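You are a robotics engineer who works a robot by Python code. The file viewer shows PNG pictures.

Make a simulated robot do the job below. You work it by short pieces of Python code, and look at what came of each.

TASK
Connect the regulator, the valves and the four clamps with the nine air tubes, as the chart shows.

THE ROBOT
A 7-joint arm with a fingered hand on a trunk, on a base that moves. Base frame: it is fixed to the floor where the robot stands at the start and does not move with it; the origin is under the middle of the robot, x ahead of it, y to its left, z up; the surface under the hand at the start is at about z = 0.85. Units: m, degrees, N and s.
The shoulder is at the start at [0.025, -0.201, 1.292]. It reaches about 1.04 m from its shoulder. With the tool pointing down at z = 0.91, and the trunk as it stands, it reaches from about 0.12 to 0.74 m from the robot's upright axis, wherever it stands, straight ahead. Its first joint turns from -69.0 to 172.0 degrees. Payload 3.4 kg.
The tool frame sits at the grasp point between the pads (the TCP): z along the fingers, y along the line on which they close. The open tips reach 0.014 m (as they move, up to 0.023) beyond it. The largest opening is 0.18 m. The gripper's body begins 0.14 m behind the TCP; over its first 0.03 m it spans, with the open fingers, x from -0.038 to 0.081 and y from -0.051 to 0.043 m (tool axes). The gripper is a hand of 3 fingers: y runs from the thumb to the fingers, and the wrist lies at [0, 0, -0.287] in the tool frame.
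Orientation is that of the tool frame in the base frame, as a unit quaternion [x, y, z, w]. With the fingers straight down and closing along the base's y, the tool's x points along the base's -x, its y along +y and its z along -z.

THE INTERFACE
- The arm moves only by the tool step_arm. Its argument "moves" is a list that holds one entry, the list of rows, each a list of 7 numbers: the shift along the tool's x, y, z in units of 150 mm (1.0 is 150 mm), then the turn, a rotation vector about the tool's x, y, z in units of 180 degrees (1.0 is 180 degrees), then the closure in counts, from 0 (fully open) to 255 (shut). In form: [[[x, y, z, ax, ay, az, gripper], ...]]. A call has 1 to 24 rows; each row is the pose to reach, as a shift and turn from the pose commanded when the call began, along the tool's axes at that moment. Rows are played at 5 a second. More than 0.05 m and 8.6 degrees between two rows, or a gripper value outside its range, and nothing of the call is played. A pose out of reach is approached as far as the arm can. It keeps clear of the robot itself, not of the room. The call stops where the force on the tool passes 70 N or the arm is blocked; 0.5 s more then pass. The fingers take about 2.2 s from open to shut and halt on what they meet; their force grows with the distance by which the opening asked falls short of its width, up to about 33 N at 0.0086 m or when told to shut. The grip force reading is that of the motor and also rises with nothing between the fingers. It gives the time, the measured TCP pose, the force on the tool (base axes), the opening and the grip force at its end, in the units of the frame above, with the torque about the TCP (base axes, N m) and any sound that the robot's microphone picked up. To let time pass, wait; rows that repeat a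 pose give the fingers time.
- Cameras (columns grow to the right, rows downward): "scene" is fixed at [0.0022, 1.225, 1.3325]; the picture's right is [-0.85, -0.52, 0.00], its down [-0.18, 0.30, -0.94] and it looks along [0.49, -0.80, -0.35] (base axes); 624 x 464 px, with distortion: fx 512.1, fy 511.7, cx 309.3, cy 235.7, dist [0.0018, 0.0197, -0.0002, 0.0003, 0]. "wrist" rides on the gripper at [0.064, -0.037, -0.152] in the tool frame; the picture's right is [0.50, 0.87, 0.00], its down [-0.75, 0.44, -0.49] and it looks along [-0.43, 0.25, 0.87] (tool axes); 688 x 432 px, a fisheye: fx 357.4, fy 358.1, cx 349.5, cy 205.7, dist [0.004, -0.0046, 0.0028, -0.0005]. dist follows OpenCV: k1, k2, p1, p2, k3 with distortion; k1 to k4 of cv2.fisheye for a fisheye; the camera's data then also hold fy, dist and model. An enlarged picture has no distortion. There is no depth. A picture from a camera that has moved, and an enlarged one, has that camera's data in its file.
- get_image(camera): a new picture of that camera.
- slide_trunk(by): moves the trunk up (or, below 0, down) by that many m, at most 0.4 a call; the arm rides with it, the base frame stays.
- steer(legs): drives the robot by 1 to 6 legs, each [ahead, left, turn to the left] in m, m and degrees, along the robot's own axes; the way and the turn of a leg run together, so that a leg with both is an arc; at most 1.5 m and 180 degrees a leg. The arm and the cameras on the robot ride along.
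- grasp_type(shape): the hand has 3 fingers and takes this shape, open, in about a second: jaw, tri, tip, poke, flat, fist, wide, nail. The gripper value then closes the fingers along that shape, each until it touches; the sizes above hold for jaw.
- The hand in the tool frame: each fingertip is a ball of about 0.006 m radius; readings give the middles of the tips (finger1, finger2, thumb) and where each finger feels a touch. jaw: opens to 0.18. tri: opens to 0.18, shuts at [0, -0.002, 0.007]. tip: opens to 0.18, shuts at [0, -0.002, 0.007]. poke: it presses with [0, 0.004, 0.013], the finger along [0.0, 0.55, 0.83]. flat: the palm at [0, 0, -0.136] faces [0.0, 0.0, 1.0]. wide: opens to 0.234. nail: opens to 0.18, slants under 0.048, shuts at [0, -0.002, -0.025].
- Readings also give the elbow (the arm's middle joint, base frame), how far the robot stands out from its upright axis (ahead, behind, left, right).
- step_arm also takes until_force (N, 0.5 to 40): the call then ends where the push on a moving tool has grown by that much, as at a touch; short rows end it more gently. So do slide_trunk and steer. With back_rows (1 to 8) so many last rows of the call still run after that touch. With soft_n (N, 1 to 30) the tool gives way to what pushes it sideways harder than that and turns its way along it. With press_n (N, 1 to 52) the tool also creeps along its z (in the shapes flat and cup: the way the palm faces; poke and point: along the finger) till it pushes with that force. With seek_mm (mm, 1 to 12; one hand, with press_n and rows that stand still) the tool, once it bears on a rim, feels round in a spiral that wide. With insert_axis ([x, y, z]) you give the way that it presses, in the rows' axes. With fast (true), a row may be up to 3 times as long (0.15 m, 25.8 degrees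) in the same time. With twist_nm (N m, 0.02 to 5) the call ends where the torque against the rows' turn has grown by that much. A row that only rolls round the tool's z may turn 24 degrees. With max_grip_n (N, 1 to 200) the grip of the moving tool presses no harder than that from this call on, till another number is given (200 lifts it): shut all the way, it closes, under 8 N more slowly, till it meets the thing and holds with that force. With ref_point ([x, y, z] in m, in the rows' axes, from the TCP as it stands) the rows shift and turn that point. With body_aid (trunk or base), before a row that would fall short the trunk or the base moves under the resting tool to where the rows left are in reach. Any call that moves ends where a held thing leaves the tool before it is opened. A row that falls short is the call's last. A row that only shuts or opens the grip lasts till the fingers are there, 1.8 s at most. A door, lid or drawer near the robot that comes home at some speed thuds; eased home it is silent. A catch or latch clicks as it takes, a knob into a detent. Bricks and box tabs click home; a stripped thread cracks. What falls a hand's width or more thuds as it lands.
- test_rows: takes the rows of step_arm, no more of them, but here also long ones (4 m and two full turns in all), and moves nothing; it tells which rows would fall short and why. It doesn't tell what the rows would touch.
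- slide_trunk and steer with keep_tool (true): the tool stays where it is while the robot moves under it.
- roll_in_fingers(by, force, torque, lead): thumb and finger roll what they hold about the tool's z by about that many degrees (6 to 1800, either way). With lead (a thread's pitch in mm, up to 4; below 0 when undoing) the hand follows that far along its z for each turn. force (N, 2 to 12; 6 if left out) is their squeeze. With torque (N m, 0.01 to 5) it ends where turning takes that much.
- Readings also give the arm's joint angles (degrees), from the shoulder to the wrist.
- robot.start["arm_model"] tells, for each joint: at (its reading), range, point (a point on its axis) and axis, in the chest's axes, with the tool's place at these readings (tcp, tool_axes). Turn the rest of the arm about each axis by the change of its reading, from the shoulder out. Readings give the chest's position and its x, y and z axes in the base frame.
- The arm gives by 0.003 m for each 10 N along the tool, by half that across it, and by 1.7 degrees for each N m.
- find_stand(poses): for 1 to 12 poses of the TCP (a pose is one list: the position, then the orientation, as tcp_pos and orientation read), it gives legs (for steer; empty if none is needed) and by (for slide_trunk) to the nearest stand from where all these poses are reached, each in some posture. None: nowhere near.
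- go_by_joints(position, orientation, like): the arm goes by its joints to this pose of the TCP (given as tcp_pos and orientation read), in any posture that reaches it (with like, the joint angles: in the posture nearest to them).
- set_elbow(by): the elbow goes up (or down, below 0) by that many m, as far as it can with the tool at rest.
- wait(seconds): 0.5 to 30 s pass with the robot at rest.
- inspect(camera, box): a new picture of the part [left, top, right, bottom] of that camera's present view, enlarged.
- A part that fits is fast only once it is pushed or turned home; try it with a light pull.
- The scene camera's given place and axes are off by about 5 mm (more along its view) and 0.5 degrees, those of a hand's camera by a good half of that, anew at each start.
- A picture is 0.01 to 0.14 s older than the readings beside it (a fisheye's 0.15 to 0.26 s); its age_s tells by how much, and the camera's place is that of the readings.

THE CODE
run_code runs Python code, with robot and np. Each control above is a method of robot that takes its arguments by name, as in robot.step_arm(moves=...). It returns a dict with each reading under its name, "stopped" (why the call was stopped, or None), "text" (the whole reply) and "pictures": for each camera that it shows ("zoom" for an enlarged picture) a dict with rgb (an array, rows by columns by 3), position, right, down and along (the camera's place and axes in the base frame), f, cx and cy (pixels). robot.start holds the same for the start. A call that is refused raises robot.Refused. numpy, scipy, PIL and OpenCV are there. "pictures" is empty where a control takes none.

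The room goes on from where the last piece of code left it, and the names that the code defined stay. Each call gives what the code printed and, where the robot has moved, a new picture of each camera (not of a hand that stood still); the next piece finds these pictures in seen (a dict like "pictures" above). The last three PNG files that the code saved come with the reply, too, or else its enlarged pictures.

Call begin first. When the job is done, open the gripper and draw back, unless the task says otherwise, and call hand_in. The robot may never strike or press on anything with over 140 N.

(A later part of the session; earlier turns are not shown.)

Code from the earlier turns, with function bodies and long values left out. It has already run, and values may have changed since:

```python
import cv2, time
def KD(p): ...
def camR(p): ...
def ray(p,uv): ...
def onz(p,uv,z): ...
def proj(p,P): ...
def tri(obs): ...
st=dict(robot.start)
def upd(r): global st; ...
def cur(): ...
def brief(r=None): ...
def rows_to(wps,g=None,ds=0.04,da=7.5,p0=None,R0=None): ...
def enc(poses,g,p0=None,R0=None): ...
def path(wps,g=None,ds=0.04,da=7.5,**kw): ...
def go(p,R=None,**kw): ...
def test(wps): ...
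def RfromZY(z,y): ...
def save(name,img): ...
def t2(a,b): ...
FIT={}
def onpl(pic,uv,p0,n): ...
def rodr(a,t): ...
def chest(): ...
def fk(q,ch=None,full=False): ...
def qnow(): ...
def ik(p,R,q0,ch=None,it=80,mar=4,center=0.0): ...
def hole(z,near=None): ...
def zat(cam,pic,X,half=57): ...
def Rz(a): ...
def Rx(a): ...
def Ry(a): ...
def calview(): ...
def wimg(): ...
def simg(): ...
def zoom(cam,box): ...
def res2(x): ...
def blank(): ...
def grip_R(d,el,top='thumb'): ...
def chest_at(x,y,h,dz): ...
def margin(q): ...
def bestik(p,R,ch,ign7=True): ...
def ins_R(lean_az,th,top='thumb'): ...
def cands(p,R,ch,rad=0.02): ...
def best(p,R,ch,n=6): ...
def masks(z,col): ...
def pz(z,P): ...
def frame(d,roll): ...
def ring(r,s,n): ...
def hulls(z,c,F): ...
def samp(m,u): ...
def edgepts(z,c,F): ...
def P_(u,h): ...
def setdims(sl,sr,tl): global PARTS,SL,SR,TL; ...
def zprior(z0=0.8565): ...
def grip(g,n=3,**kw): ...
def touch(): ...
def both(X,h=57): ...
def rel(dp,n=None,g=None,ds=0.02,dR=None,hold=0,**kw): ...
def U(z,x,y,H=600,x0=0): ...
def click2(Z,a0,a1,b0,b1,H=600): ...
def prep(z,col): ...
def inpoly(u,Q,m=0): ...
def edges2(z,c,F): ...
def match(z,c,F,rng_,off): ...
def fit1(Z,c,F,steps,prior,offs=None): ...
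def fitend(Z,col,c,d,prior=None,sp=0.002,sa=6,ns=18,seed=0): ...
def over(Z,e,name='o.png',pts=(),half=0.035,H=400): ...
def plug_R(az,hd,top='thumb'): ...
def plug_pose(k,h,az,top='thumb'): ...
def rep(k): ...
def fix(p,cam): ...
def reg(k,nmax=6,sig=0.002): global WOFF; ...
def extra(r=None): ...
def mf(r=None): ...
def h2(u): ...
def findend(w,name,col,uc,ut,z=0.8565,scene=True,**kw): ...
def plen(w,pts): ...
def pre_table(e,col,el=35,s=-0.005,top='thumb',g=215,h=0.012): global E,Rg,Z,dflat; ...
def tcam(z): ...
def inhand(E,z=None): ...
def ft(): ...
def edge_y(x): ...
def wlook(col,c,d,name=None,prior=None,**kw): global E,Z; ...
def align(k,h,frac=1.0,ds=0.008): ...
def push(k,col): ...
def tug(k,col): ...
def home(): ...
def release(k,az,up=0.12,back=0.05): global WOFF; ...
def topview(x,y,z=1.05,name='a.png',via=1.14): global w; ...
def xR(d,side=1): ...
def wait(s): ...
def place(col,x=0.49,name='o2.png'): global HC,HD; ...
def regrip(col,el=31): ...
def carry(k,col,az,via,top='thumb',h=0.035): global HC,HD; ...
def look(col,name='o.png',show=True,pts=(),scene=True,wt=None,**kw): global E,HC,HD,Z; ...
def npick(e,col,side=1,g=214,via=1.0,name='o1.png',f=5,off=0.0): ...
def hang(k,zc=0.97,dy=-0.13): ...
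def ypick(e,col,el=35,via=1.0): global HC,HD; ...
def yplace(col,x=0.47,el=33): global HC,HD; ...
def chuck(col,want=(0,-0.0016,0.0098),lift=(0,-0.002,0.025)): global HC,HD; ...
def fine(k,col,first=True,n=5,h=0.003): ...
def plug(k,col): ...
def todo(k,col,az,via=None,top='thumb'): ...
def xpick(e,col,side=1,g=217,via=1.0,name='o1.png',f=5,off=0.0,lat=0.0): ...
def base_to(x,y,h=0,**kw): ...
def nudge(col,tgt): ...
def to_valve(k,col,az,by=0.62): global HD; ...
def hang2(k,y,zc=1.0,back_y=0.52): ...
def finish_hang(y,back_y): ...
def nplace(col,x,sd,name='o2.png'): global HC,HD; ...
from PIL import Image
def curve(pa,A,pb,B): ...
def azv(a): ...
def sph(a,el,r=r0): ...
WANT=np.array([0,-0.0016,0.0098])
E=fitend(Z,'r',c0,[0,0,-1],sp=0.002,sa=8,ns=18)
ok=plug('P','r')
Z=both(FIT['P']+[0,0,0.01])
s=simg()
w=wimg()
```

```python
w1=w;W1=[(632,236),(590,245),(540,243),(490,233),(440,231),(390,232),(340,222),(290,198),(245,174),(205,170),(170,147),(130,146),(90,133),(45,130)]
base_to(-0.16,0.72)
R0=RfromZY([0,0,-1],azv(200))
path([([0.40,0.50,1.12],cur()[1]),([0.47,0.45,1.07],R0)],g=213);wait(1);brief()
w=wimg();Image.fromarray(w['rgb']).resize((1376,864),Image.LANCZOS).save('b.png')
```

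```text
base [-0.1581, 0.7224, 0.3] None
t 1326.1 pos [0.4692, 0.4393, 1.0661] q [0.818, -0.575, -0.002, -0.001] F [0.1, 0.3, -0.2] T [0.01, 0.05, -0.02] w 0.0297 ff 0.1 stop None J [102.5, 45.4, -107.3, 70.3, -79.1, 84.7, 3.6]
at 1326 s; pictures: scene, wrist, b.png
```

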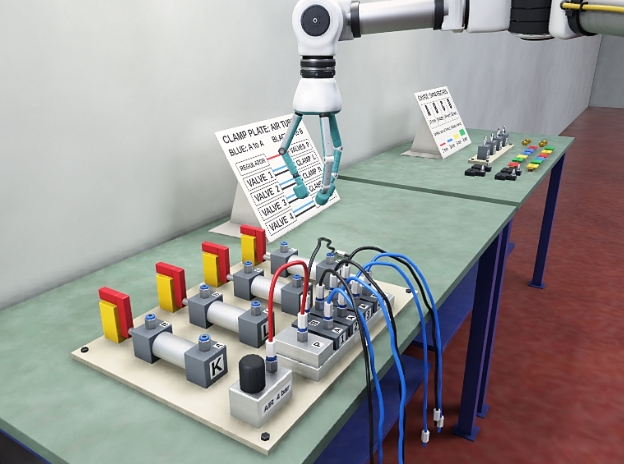

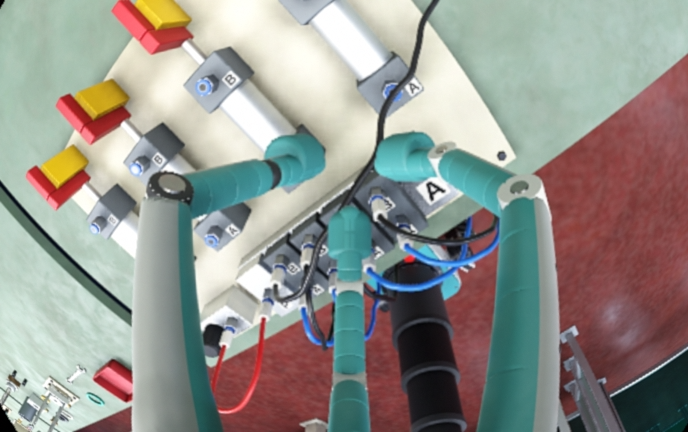

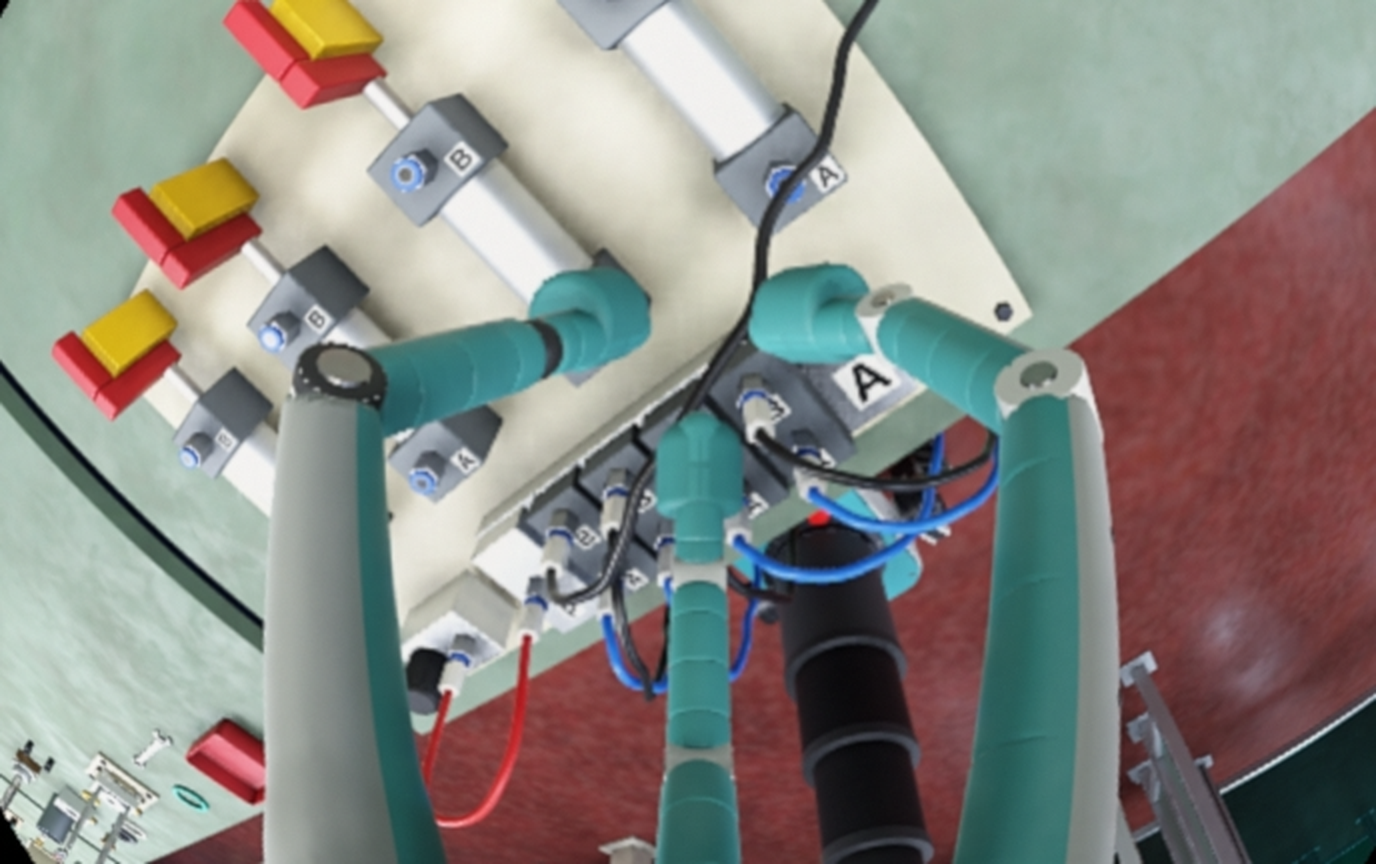

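```python
C1=curve(w,[(580,597),(610,570),(630,510),(650,462),(690,405),(720,358),(748,315),(762,250),(775,205),(822,150),(840,70),(868,5)],w1,W1)
```

```text
[0.3936 0.578  0.9952] 0.0
[0.4014 0.5498 1.0028] 0.0
[0.4167 0.5239 0.998 ] 0.0
[0.4268 0.5041 0.994 ] 0.0
[0.4334 0.4781 0.9877] 0.1
[0.4378 0.4594 0.9787] 0.0
[0.4416 0.4419 0.97  ] 0.1
[0.4532 0.4243 0.9509] 0.0
[0.4619 0.4095 0.941 ] 0.0
[0.4656 0.3804 0.9304] 0.1
[0.4838 0.3512 0.9056] 0.0
[0.4978 0.3198 0.8895] 0.1
at 1326 s; pictures: none, as the robot has not moved
```

```python
P0=np.array([0.4397,0.451,0.974]);R0=RfromZY([0,0,-1],azv(195))
path([(P0+[0,0,0.05],R0)],g=213,ds=0.02);wait(0.5);p,R=tcam(wimg());print(p,cur()[0])
rel(P0+[0,0,-0.002]-p,ds=0.012,hold=2);ft();grip(255,5,max_grip_n=5);ft()
rel([0,0.005,0.03],ds=0.008,hold=2);ft()
```

```text
[0.4393 0.4526 1.025 ] [0.4402 0.4521 1.0247]
g 213 w 0.0297 ff 0.1 F [-0.02, 0.07, -0.36] tips [[18, 11, 7], [-18, 10, 8], [0, -21, 7]] []
g 255 w 0.0 ff 5.4 F [0.16, 0.01, 0.06] tips [[5, 4, 9], [-4, 4, 9], [1, -3, 9]] []
g 255 w 0.0 ff 4.9 F [-0.19, -0.09, 0.21] tips [[5, 4, 9], [-4, 4, 9], [1, -3, 9]] []
at 1333 s; pictures: scene, wrist
```

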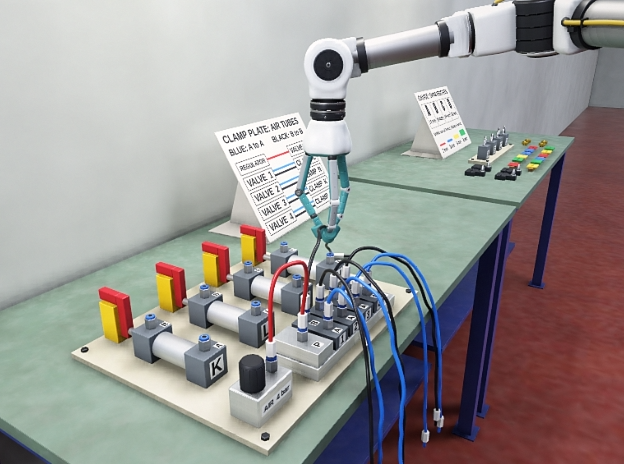

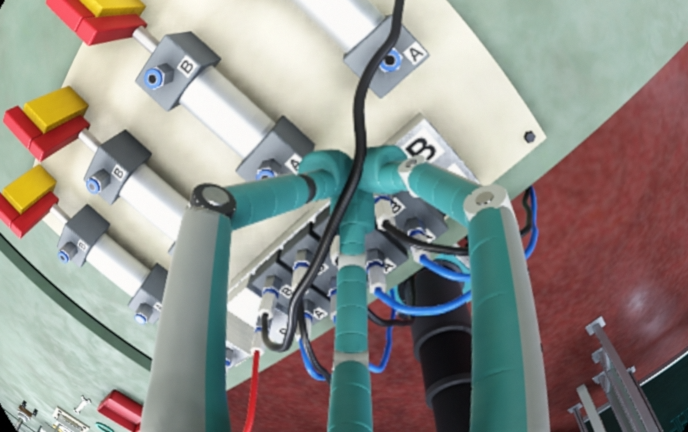

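```python
root=FIT['1B']+[0,0,0.024]
path([(sph(286,20,0.23),R0),(sph(285,26,0.30),R0),(sph(283,30,0.35),R0)],ds=0.012);wait(1.5);ft()
s=simg();Image.fromarray(s['rgb']).resize((1248,928),Image.LANCZOS).save('a.png')
```

```text
g 255 w 0.0 ff 5.2 F [-0.19, 0.71, -0.63] tips [[6, 4, 8], [-5, 4, 9], [1, -3, 9]] []
at 1339 s; pictures: scene, wrist, a.png
```

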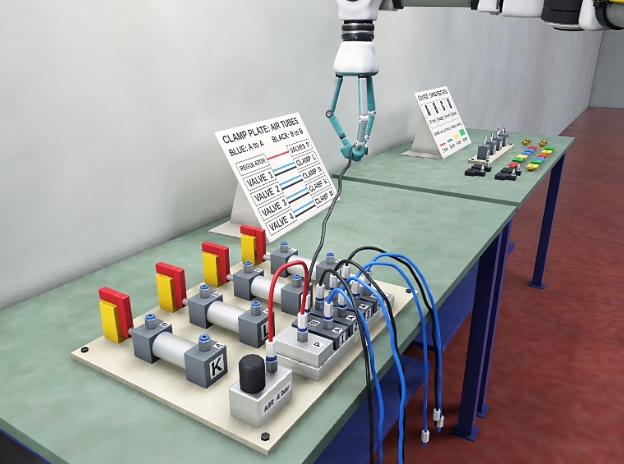

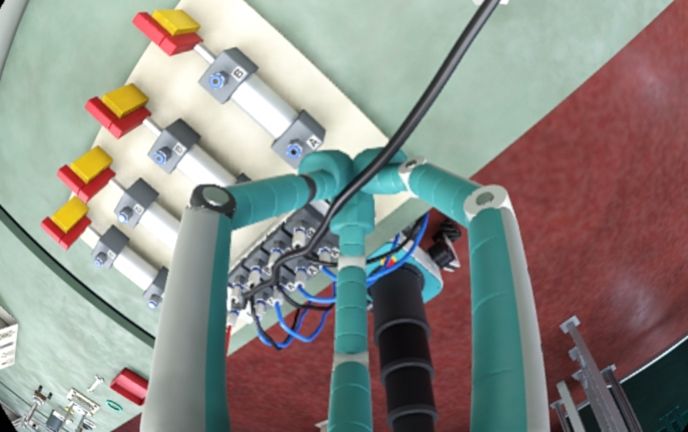

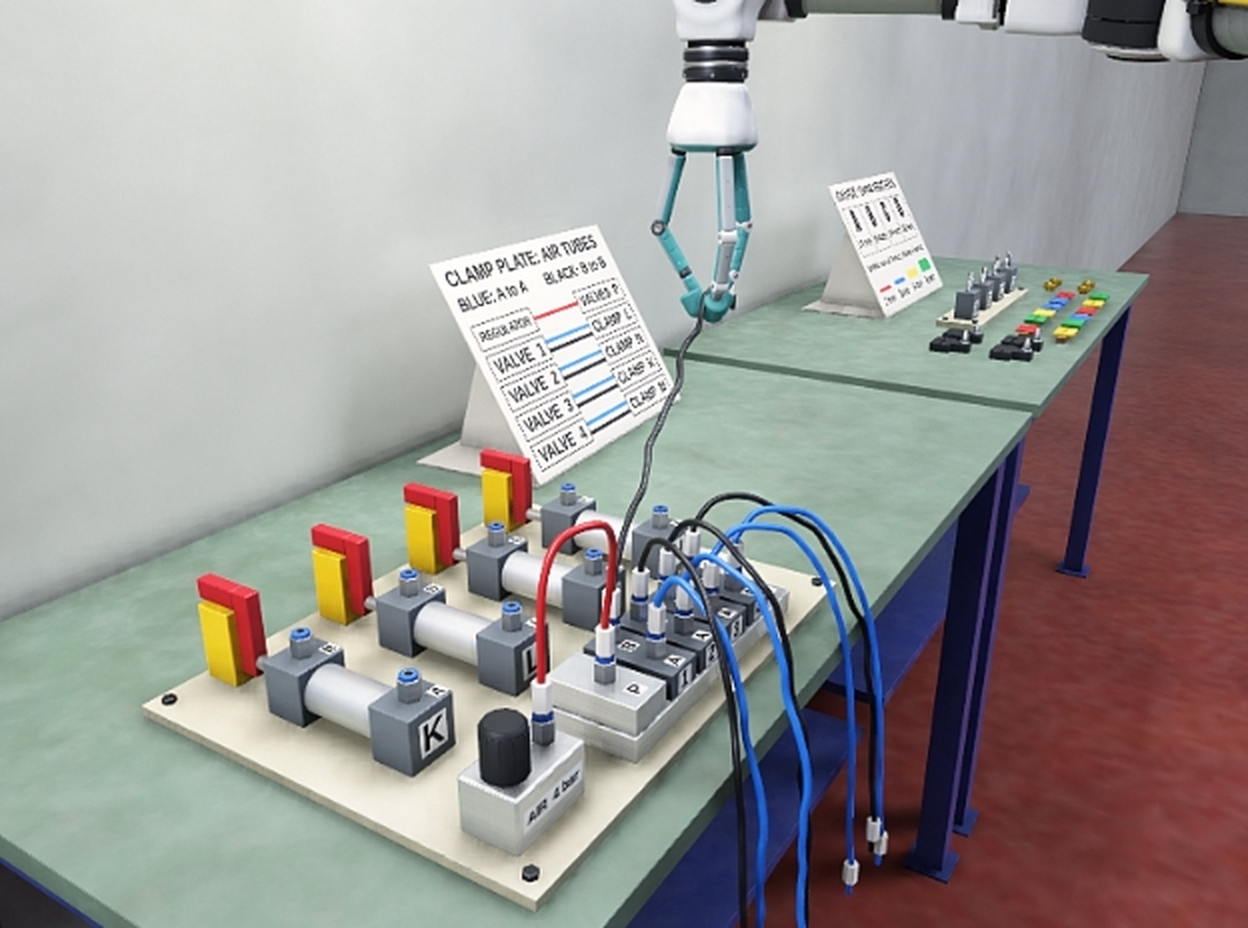

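```python
sw=[(sph(a,30,0.35),Rz(a-285)*R0) for a in (270,255,240,228,218)]+[(sph(216,15,0.33),Rz(-69)*R0),(sph(215,0,0.30),Rz(-70)*R0),([0.165,0.455,0.88],Rz(-70)*R0),([0.18,0.465,0.83],Rz(-70)*R0)]
t=test(sw);print(t[:300])
if t.startswith('every'):
    path(sw,ds=0.02);wait(1);ft();brief()
```

```text
every row is in reach
fingertips at the last pose, as now bent (base frame): [[0.172, 0.464, 0.823], [0.18, 0.469, 0.822], [0.18, 0.461, 0.822]]
g 255 w 0.0 ff 4.7 F [0.1, 0.08, 0.09] tips [[6, 4, 8], [-5, 4, 9], [1, -3, 9]] []
t 1348.9 pos [0.1824, 0.4639, 0.8312] q [-0.299, 0.954, -0.002, 0.0] F [-0.1, -0.7, 0.2] T [0.01, 0.0, 0.03] w 0.0 ff 4.7 stop None J [86.7, 64.7, -121.0, 118.4, -109.9, 61.5, 114.7]
at 1349 s; pictures: scene, wrist
```

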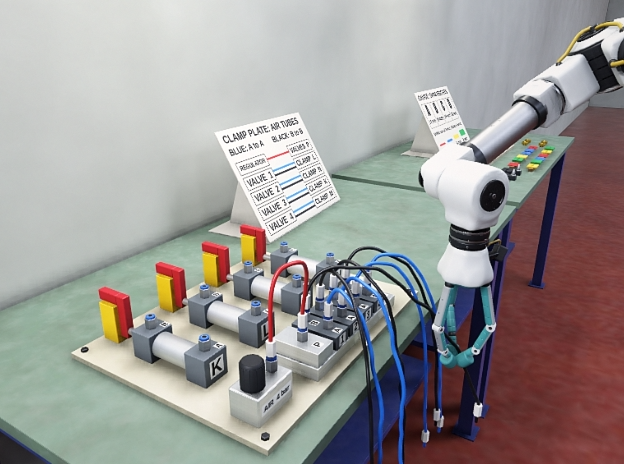

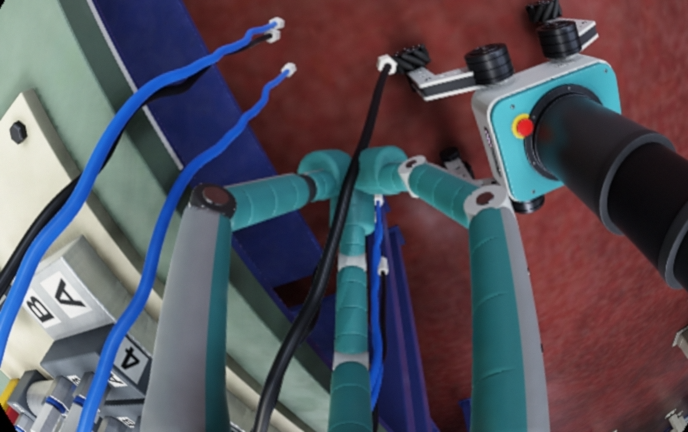

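```python
rel([0.005,0.005,-0.03],ds=0.01);grip(190,5);wait(1);rel([-0.05,-0.005,0.06],ds=0.012);wait(2);brief()
s=simg(); w=wimg()
Image.fromarray(s['rgb']).resize((1248,928),Image.LANCZOS).save('a.png')
Image.fromarray(w['rgb']).resize((1376,864),Image.LANCZOS).save('b.png')
```

```text
t 1357.1 pos [0.1375, 0.4626, 0.8605] q [-0.299, 0.954, -0.002, 0.0] F [-0.3, -0.1, -1.6] T [0.03, -0.03, 0.0] w 0.0452 ff 0.1 stop None J [90.9, 70.6, -122.5, 128.4, -111.5, 65.6, 117.9]
at 1357 s; pictures: scene, wrist, a.png, b.png
```

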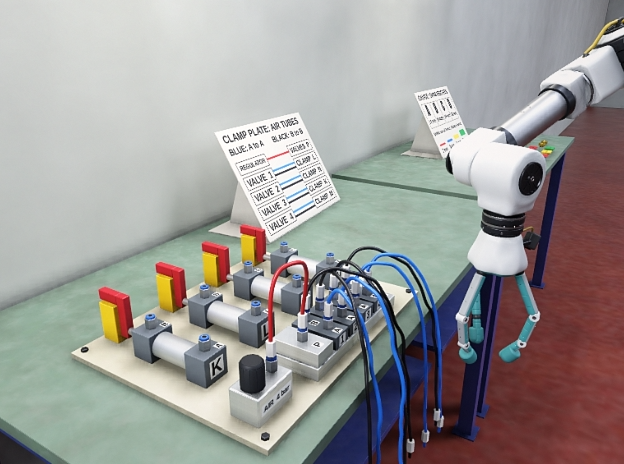

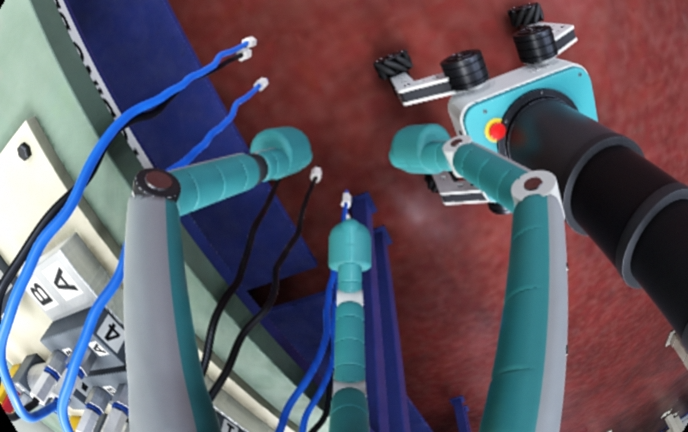

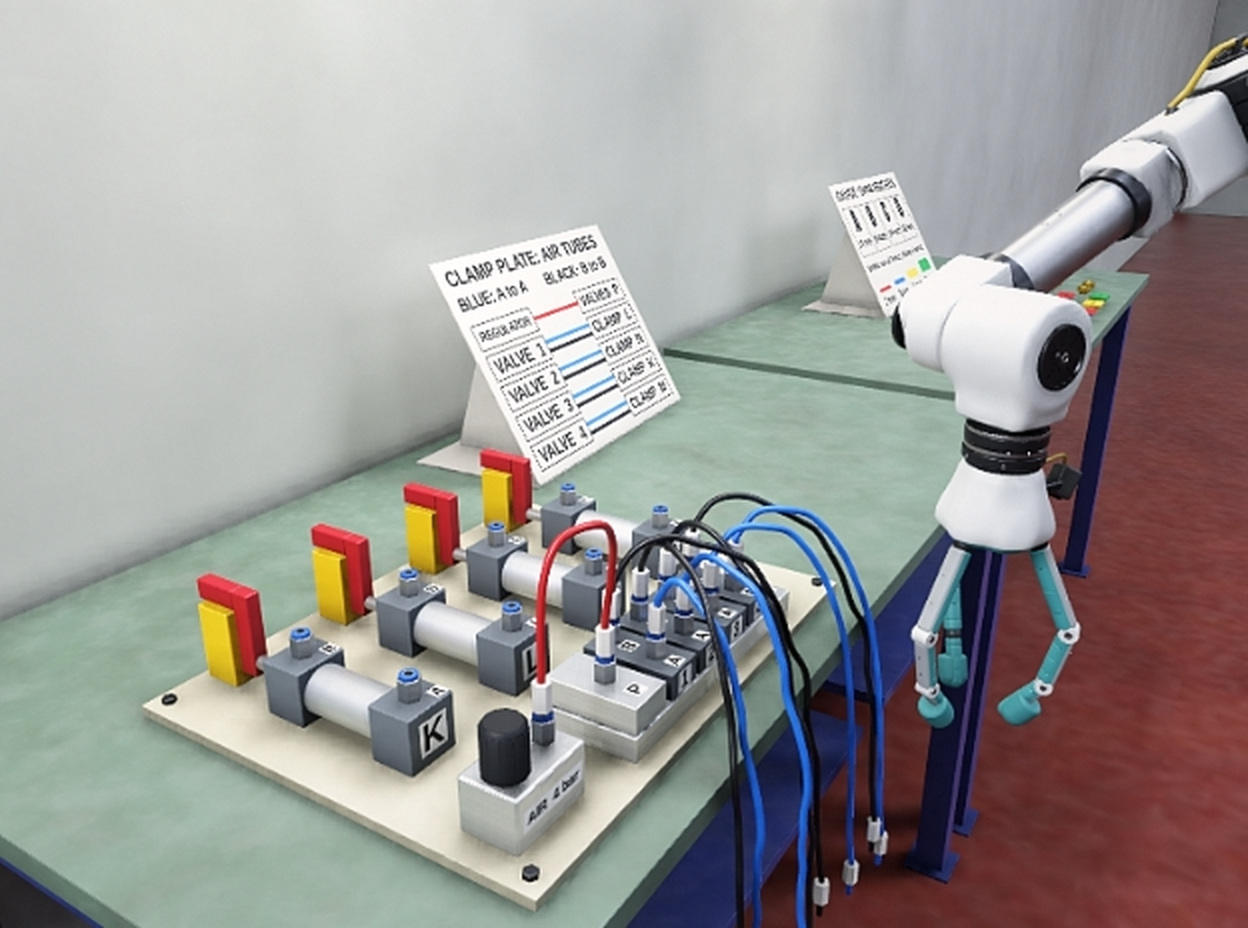

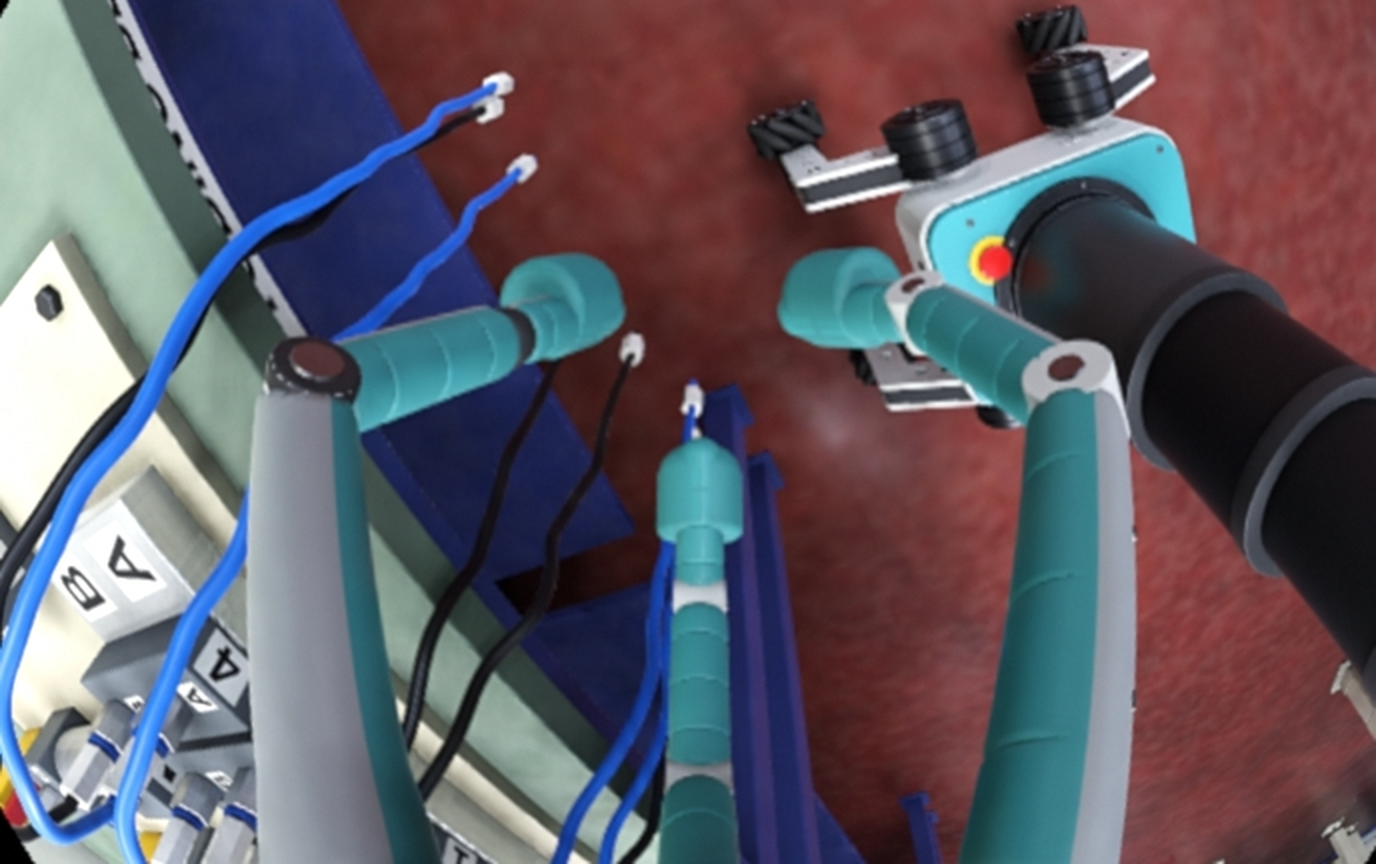

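```python
X,res=tri([(s,h2((822,892))),(w,h2((631,348)))]);print('1B',X,res);H1B=X
for n,a,b in [('3A',(851,875),(522,167)),('4A',(880,846),(497,84)),('4B',(874,831),(489,108))]: print(n,tri([(s,h2(a)),(w,h2(b))]))
print(st['trunk travel left (down, up)'],st['chest position'])
for az in (180,200,215):
  Rg=ins_R(az,30);pg=X-Rg.apply(WANT)
  for bx,by in [(-0.16,0.72),(-0.16,0.85),(-0.16,0.95),(-0.25,0.85),(-0.3,0.72),(-0.1,0.95)]:
    o=[]
    for dz in (0.0,-0.1,-0.2):
        a=best(pg,Rg,chest_at(bx,by,0,dz),7);o.append((round(a[0]),None if a[1] is None else np.round(np.degrees(a[1])).astype(int).tolist()))
    print(az,bx,by,o)
```

```text
1B [0.2189 0.5223 0.6556] [np.float64(0.007385360732898665), np.float64(0.007385360732898775)]
3A (array([0.2356, 0.4076, 0.5839]), [np.float64(0.0015718791448684486), np.float64(0.0015718791448683718)])
4A (array([0.2236, 0.3542, 0.5858]), [np.float64(0.0016464793050481037), np.float64(0.0016464793050481393)])
4B (array([0.2277, 0.3663, 0.6116]), [np.float64(0.0012106226600019333), np.float64(0.0012106226600020436)])
[-0.434, 0.109] [-0.1522, 0.7181, 1.3258]
180 -0.16 0.72 [(-8, [42, 54, -113, 110, 172, 55, -72]), (-11, [-27, 16, -17, 125, 175, 67, -155]), (2, [72, 66, -119, 136, -162, 65, -86])]
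180 -0.16 0.85 [(1, [76, -10, 146, 107, 159, 63, 41]), (7, [86, -14, 140, 120, 151, 69, 46]), (13, [-46, 81, 6, 130, -151, 46, -120])]
180 -0.16 0.95 [(14, [-35, 51, -7, 98, -149, 27, -158]), (17, [77, -5, 130, 112, 146, 76, 50]), (24, [66, 102, -110, 120, -137, 26, -134])]
180 -0.25 0.85 [(6, [75, -17, 139, 94, 156, 51, 56]), (12, [-3, 65, -34, 111, -152, 47, -131]), (24, [36, 80, -69, 118, -140, 46, -124])]
180 -0.3 0.72 [(3, [16, 43, -60, 91, 11, -48, 61]), (8, [75, 50, -124, 108, -156, 48, -84]), (18, [48, 58, -75, 118, -146, 67, -114])]
180 -0.1 0.95 [(26, [43, 82, -121, 101, 138, 25, -46]), (18, [-48, 107, -32, 119, 140, 31, -40]), (18, [-37, 125, -44, 126, 130, 31, -18])]
200 -0.16 0.72 [(0, [-23, 31, -19, 107, -164, 45, -172]), (2, [-26, 10, 1, 123, -162, 69, 163]), (10, [-1, 73, -41, 134, -153, 52, -135])]
200 -0.16 0.85 [(24, [-28, 22, 8, 99, -139, 48, 148]), (19, [-26, 79, -24, 114, -145, 24, -148]), (19, [-46, 126, -20, 125, 144, 20, -41])]
200 -0.16 0.95 [(56, [7, 79, -69, 88, -25, 1, 93]), (32, [-29, 98, -34, 107, 132, 3, -53]), (31, [-13, 112, -46, 113, 22, 4, 66])]
200 -0.25 0.85 [(23, [30, 66, -82, 88, -141, 16, -147]), (27, [47, 77, -94, 105, -137, 23, -145]), (24, [74, 84, -111, 118, -128, 32, -148])]
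200 -0.3 0.72 [(8, [50, 52, -102, 91, -156, 29, -119]), (17, [27, 59, -65, 106, -147, 44, -142]), (29, [42, 61, -68, 113, -135, 55, -143])]
200 -0.1 0.95 [(50, [23, 82, -97, 93, 96, 11, -25]), (37, [39, 97, -103, 107, 113, 1, -42]), (25, [-26, 120, -51, 119, 90, 20, -1])]
215 -0.16 0.72 [(10, [-24, 34, -17, 104, -147, 41, 162]), (13, [-4, 68, -43, 121, -148, 39, -159]), (14, [57, 79, -101, 130, -145, 37, -142])]
215 -0.16 0.85 [(40, [-26, 32, 3, 93, -124, 47, 131]), (34, [-28, 28, 14, 110, -129, 63, 138]), (25, [-27, 113, -30, 119, -29, 1, 109])]
215 -0.16 0.95 [(59, [16, 78, -77, 85, -24, 11, 81]), (46, [33, 91, -87, 98, -50, 15, 112]), (37, [28, 104, -76, 107, -46, 22, 112])]
215 -0.25 0.85 [(35, [-12, 26, 4, 85, -129, 55, 129]), (31, [-11, 26, 12, 100, -133, 72, 136]), (24, [-5, 19, 21, 111, -137, 91, 137])]
215 -0.3 0.72 [(26, [63, 54, -119, 88, -138, 13, -142]), (20, [76, 58, -127, 101, -141, 19, -134]), (17, [90, 65, -128, 110, -118, 27, -155])]
215 -0.1 0.95 [(55, [18, 82, -88, 89, 22, 11, 35]), (42, [19, 97, -84, 102, -4, 12, 64]), (32, [75, 111, -115, 112, -69, 30, 124])]
at 1357 s; pictures: none, as the robot has not moved
```

```python
base_to(-0.26,0.78);r=upd(robot.slide_trunk(by=-0.15));brief();print(st['chest position'])
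Rg=ins_R(190,27,'f1');pg=H1B-Rg.apply(WANT)
print(test([(pg-Rg.apply([0,0,0.11]),Rg),(pg,Rg),([0.13,0.47,0.80],Rg)])[:400])
a=best(pg,Rg,chest_at(-0.26,0.78,0,-0.12),7);print(a[0],np.degrees(a[1]))
```

```text
base [-0.2566, 0.7776, -0.0] None
t 1361.7 pos [0.0333, 0.5146, 0.7107] q [-0.299, 0.954, -0.002, 0.0] F [0.3, 0.0, -0.9] T [0.01, 0.01, 0.0] w 0.0452 ff 0.1 stop None J [50.7, 76.7, -74.6, 132.1, -116.7, 76.5, 112.7]
[-0.2308, 0.7744, 1.1769]
every row is in reach
fingertips at the last pose, as now bent (base frame): [[0.107, 0.467, 0.78], [0.142, 0.497, 0.8], [0.15, 0.448, 0.799]]
19.204938423695516 [  31.4511   68.6844  -70.3496  112.488  -144.7951   46.3194  109.7202]
at 1362 s; pictures: scene, wrist
```

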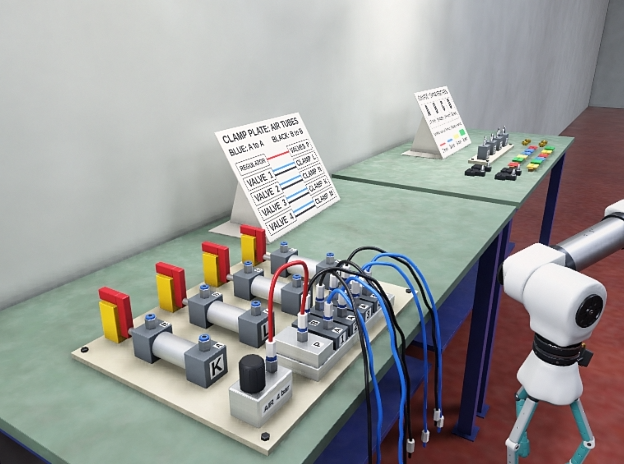

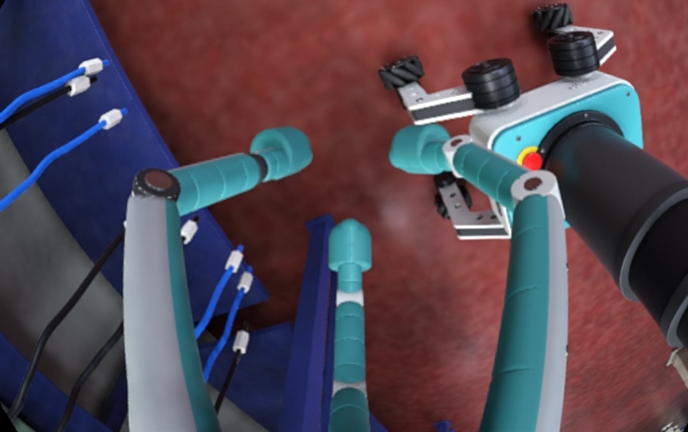

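```python
wA=wimg();wB=w
path([(pg-Rg.apply([0,0,0.09])+[-0.04,0,0],Rg)],g=205,ds=0.025);wait(1);brief()
w=wimg();save('a.png',cv2.resize(wA['rgb'],None,fx=2,fy=2,interpolation=cv2.INTER_CUBIC));save('b.png',cv2.resize(w['rgb'],None,fx=2,fy=2,interpolation=cv2.INTER_CUBIC))
print(proj(w,H1B)*2)
```

```text
t 1364.4 pos [0.1323, 0.5161, 0.7441] q [-0.331, 0.914, -0.041, 0.23] F [-0.9, 0.6, 0.4] T [-0.03, -0.03, 0.02] w 0.0355 ff 0.1 stop None J [48.8, 83.0, -71.5, 138.1, -137.8, 59.5, 116.6]
[618.7568 272.739 ]
at 1364 s; pictures: scene, wrist, a.png, b.png
```

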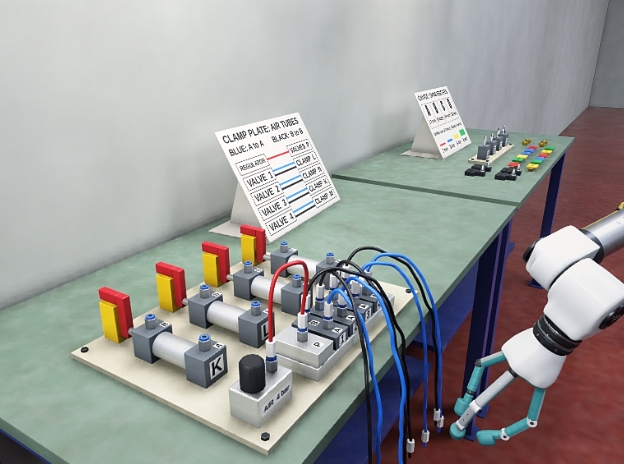

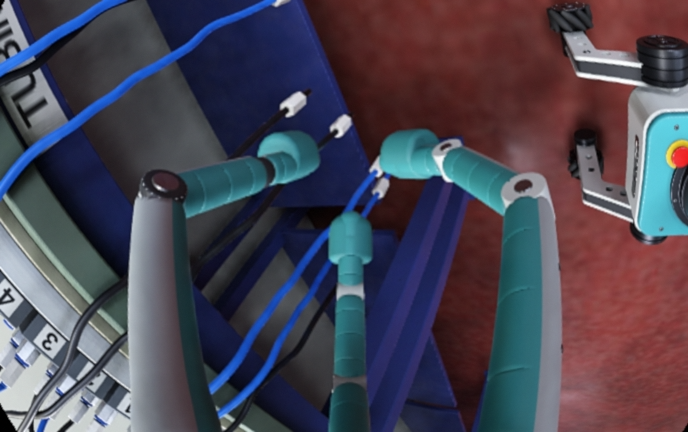

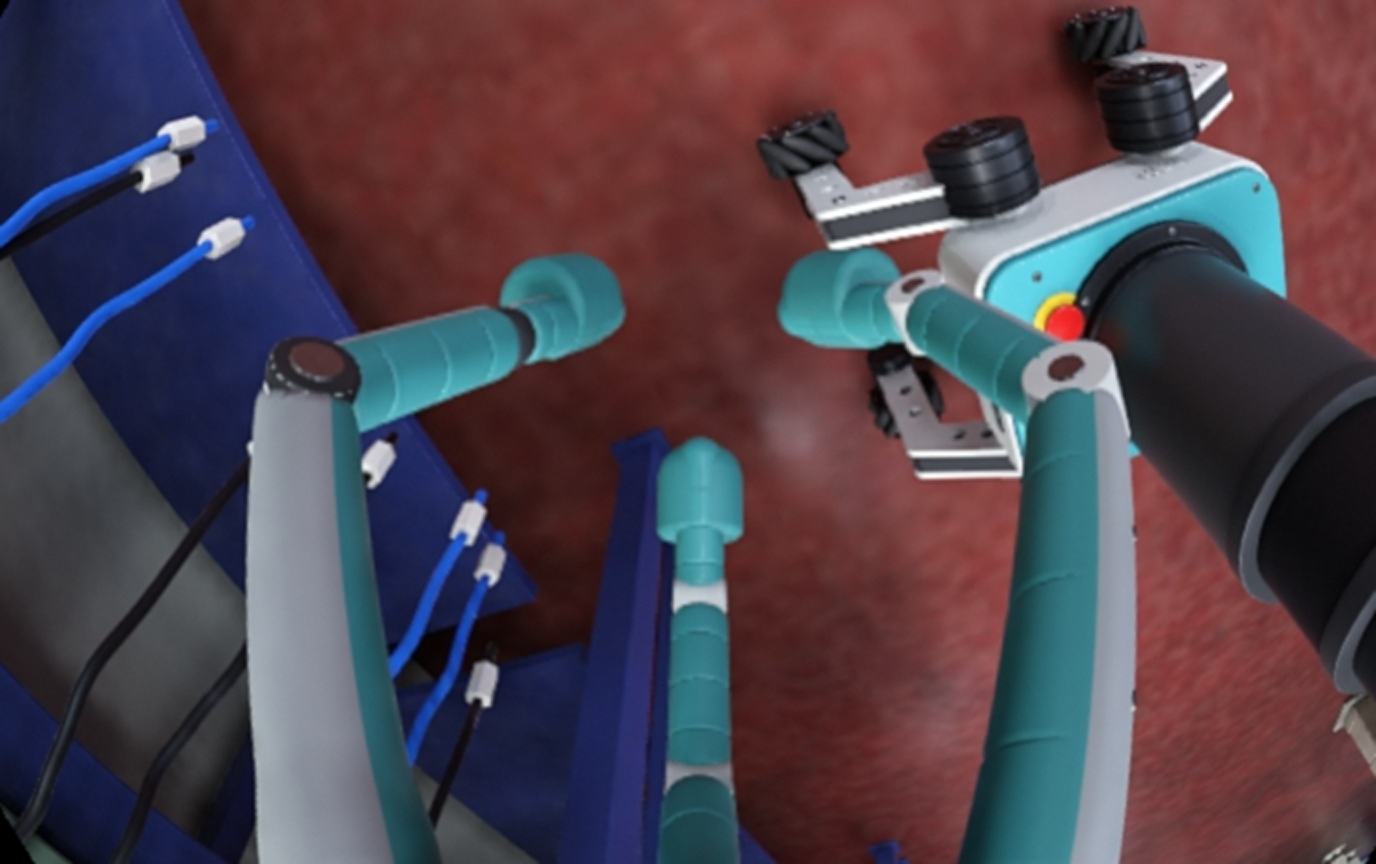

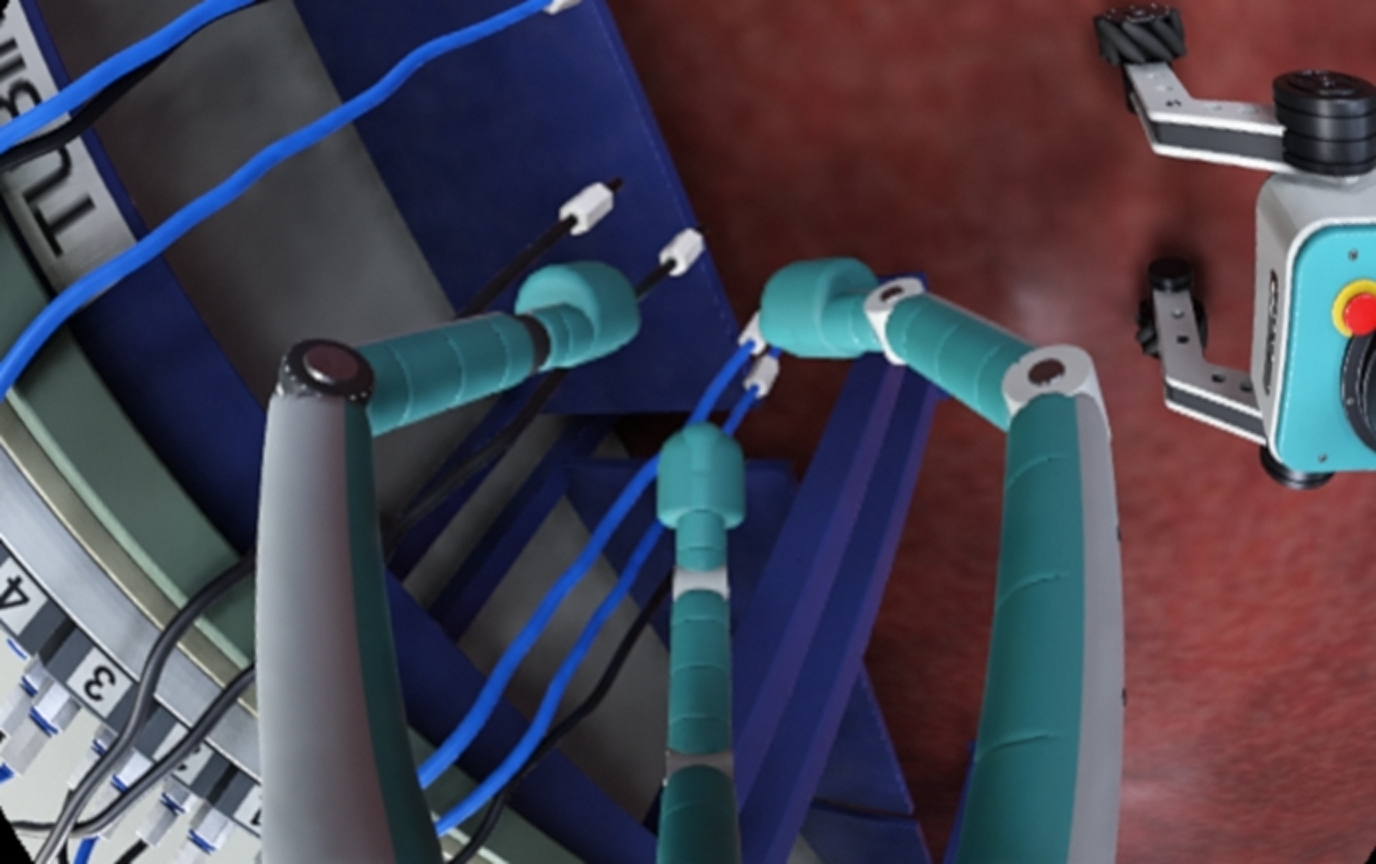

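```python
HG={}
HG['1B'],r_=tri([(s,h2((822,892))),(w,h2((587,208)))]);print('hi black',HG['1B'],r_)
HG['3B'],r_=tri([(wA,h2((378,462))),(w,h2((682,252))),(wB,h2((631,348)))]);print('lo black',HG['3B'],r_)
HG['2A'],r_=tri([(wA,h2((469,521))),(wB,h2((693,400)))]);print('2A',HG['2A'],r_)
HG['1A'],r_=tri([(wA,h2((491,564))),(w,h2((762,376)))]);print('1A',HG['1A'],r_)
z=zoom('scene',[290,240,450,359]);save('a.png',cv2.resize(z['rgb'],None,fx=1.8,fy=1.8,interpolation=cv2.INTER_CUBIC))
z=zoom('scene',[330,340,496,464]);save('b.png',cv2.resize(z['rgb'],None,fx=1.8,fy=1.8,interpolation=cv2.INTER_CUBIC))
z=zoom('wrist',[0,250,200,432]);save('c.png',z['rgb'])
```

```text
hi black [0.2346 0.498  0.6357] [np.float64(0.0014247671958315898), np.float64(0.001424767195831653)]
lo black [0.2315 0.5452 0.5873] [np.float64(0.0026935804590172067), np.float64(0.0022911254486737078), np.float64(0.0006663211775279828)]
2A [0.2141 0.6027 0.5747] [np.float64(0.001911020711495953), np.float64(0.0019110207114960258)]
1A [0.2352 0.6449 0.5572] [np.float64(0.0020028551989200926), np.float64(0.002002855198920289)]
at 1364 s; pictures: a.png, b.png, c.png
```

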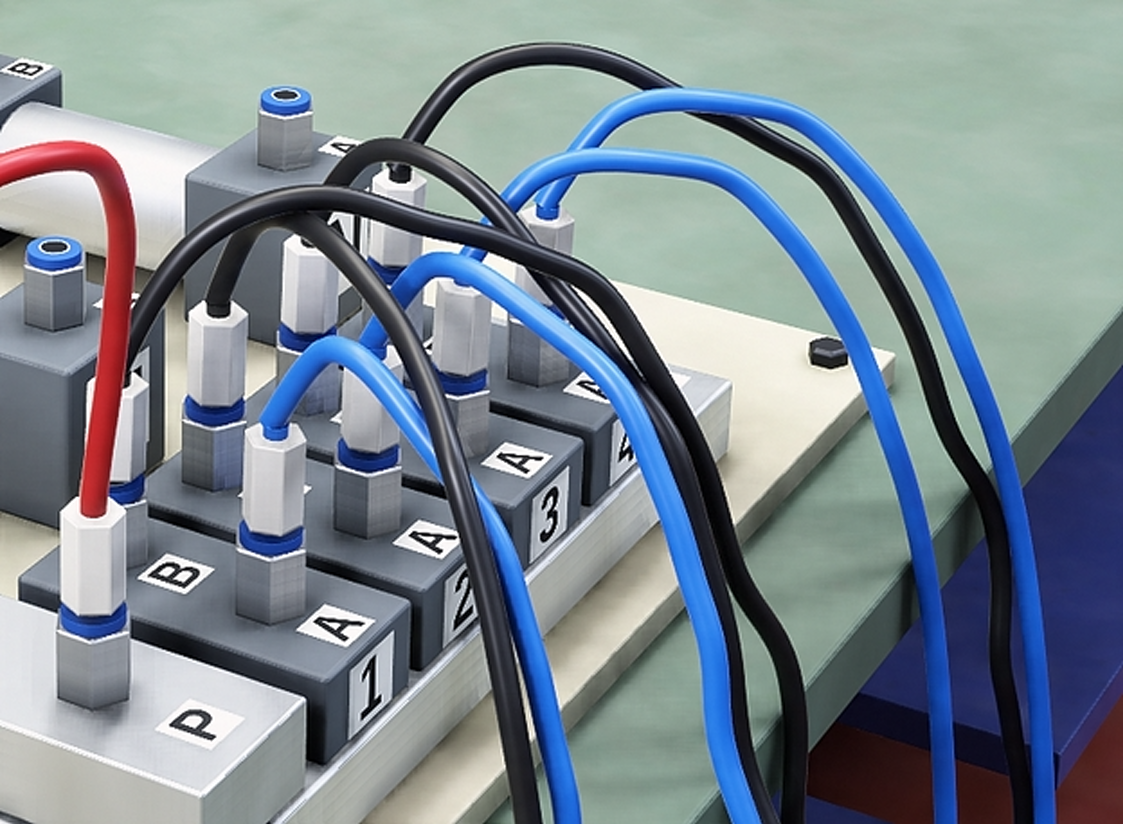

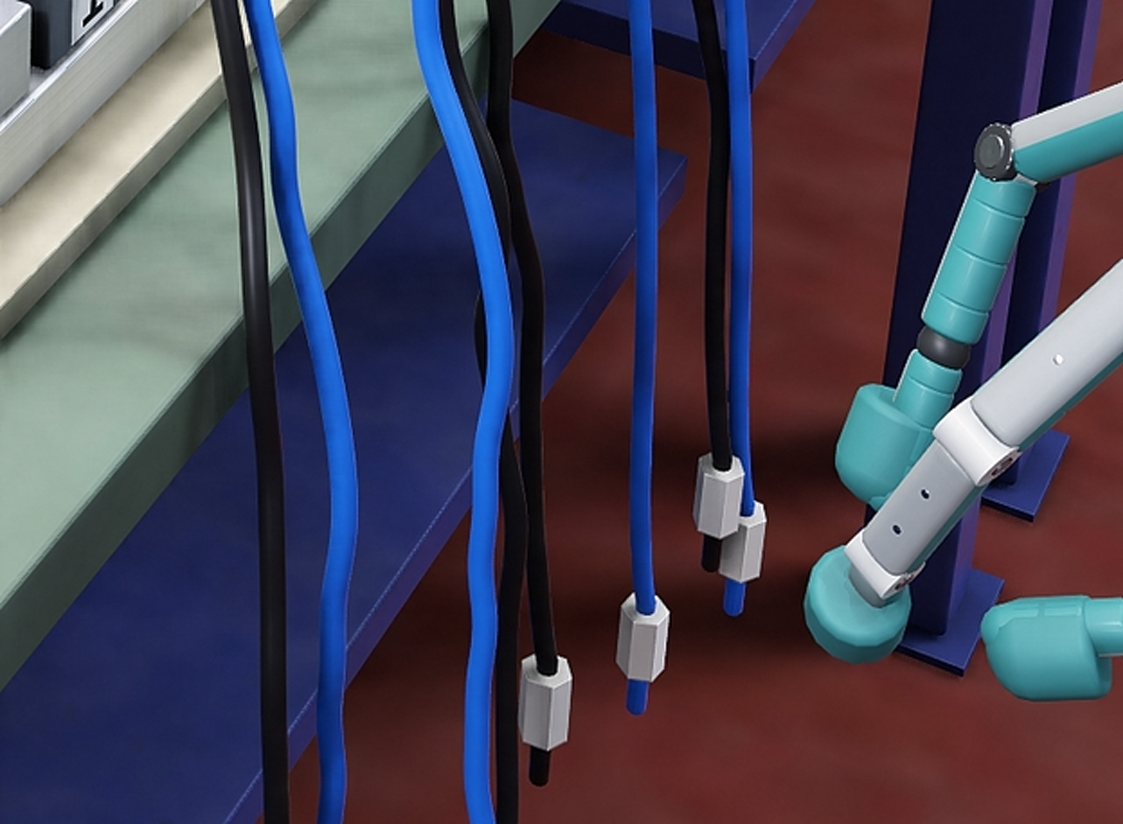

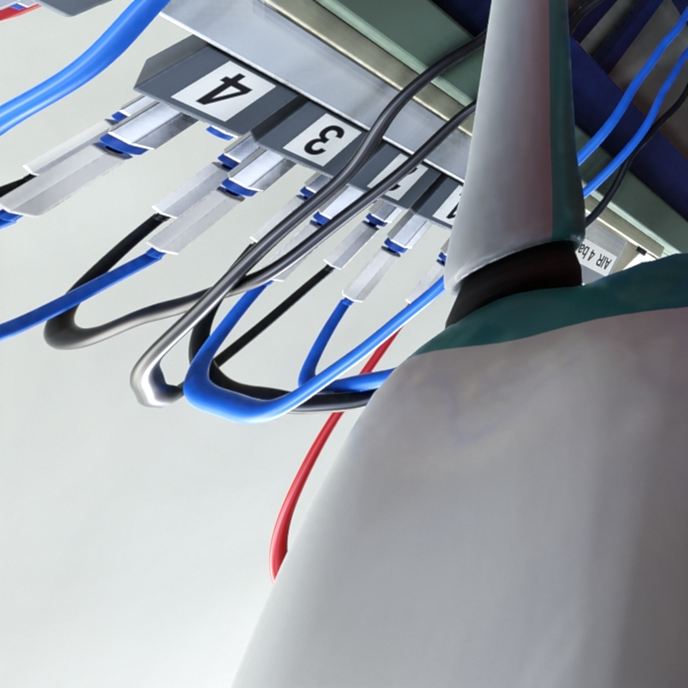

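```python
def hfit(col,c,Zs,name='o.png',sp=0.003,sa=4,ns=18):
    global Z,E
    Z=Zs[::-1];E=fitend(Z,col,c,[0,0,-1],prior=lambda c_,d:d[:2]*0.003,sp=sp,sa=sa,ns=ns);inhand(E);print(E['c'],E['d'],np.round(E['offs'].ravel()*1000,1))
    if name: over(Z,E,name)
    return E
def happ(col,c,Rg,back=0.04):
    z1=zat('wrist',wimg(),c);e=hfit(col,c,[z1],None)
    c1=c+np.cross(np.cross(ray(z1,pz(z1,e['c'])),e['c']-c),ray(z1,pz(z1,e['c'])))
    p,R=tcam(z1);rel(c1-Rg.apply(WANT+[0,0,back])-p,ds=0.015,hold=3)
    z2=zat('wrist',wimg(),c1);return hfit(col,c1,[z1,z2])
happ('k',HG['1B'],Rg);brief()
```

```text
in hand c [-0.0139 -0.0475  0.1336] d [0.3877 0.233  0.8919] theta 26.9 n [131]
[0.2307 0.4965 0.6422] [ 0.0015  0.0045 -1.    ] [0. 0.]
in hand c [ 0.0027 -0.0012  0.0434] d [0.3908 0.2375 0.8893] theta 27.2 n [145, 119]
[0.2324 0.4971 0.6402] [-0.0045  0.0069 -1.    ] [-0.  0.  0.  0.]
t 1366.6 pos [0.2116, 0.4959, 0.6788] q [-0.331, 0.914, -0.041, 0.23] F [-0.2, -0.3, -0.1] T [0.01, 0.01, -0.04] w 0.0355 ff 0.0 stop None J [47.2, 74.2, -71.8, 119.7, -136.3, 52.3, 107.7]
at 1367 s; pictures: scene, wrist, o.png
```

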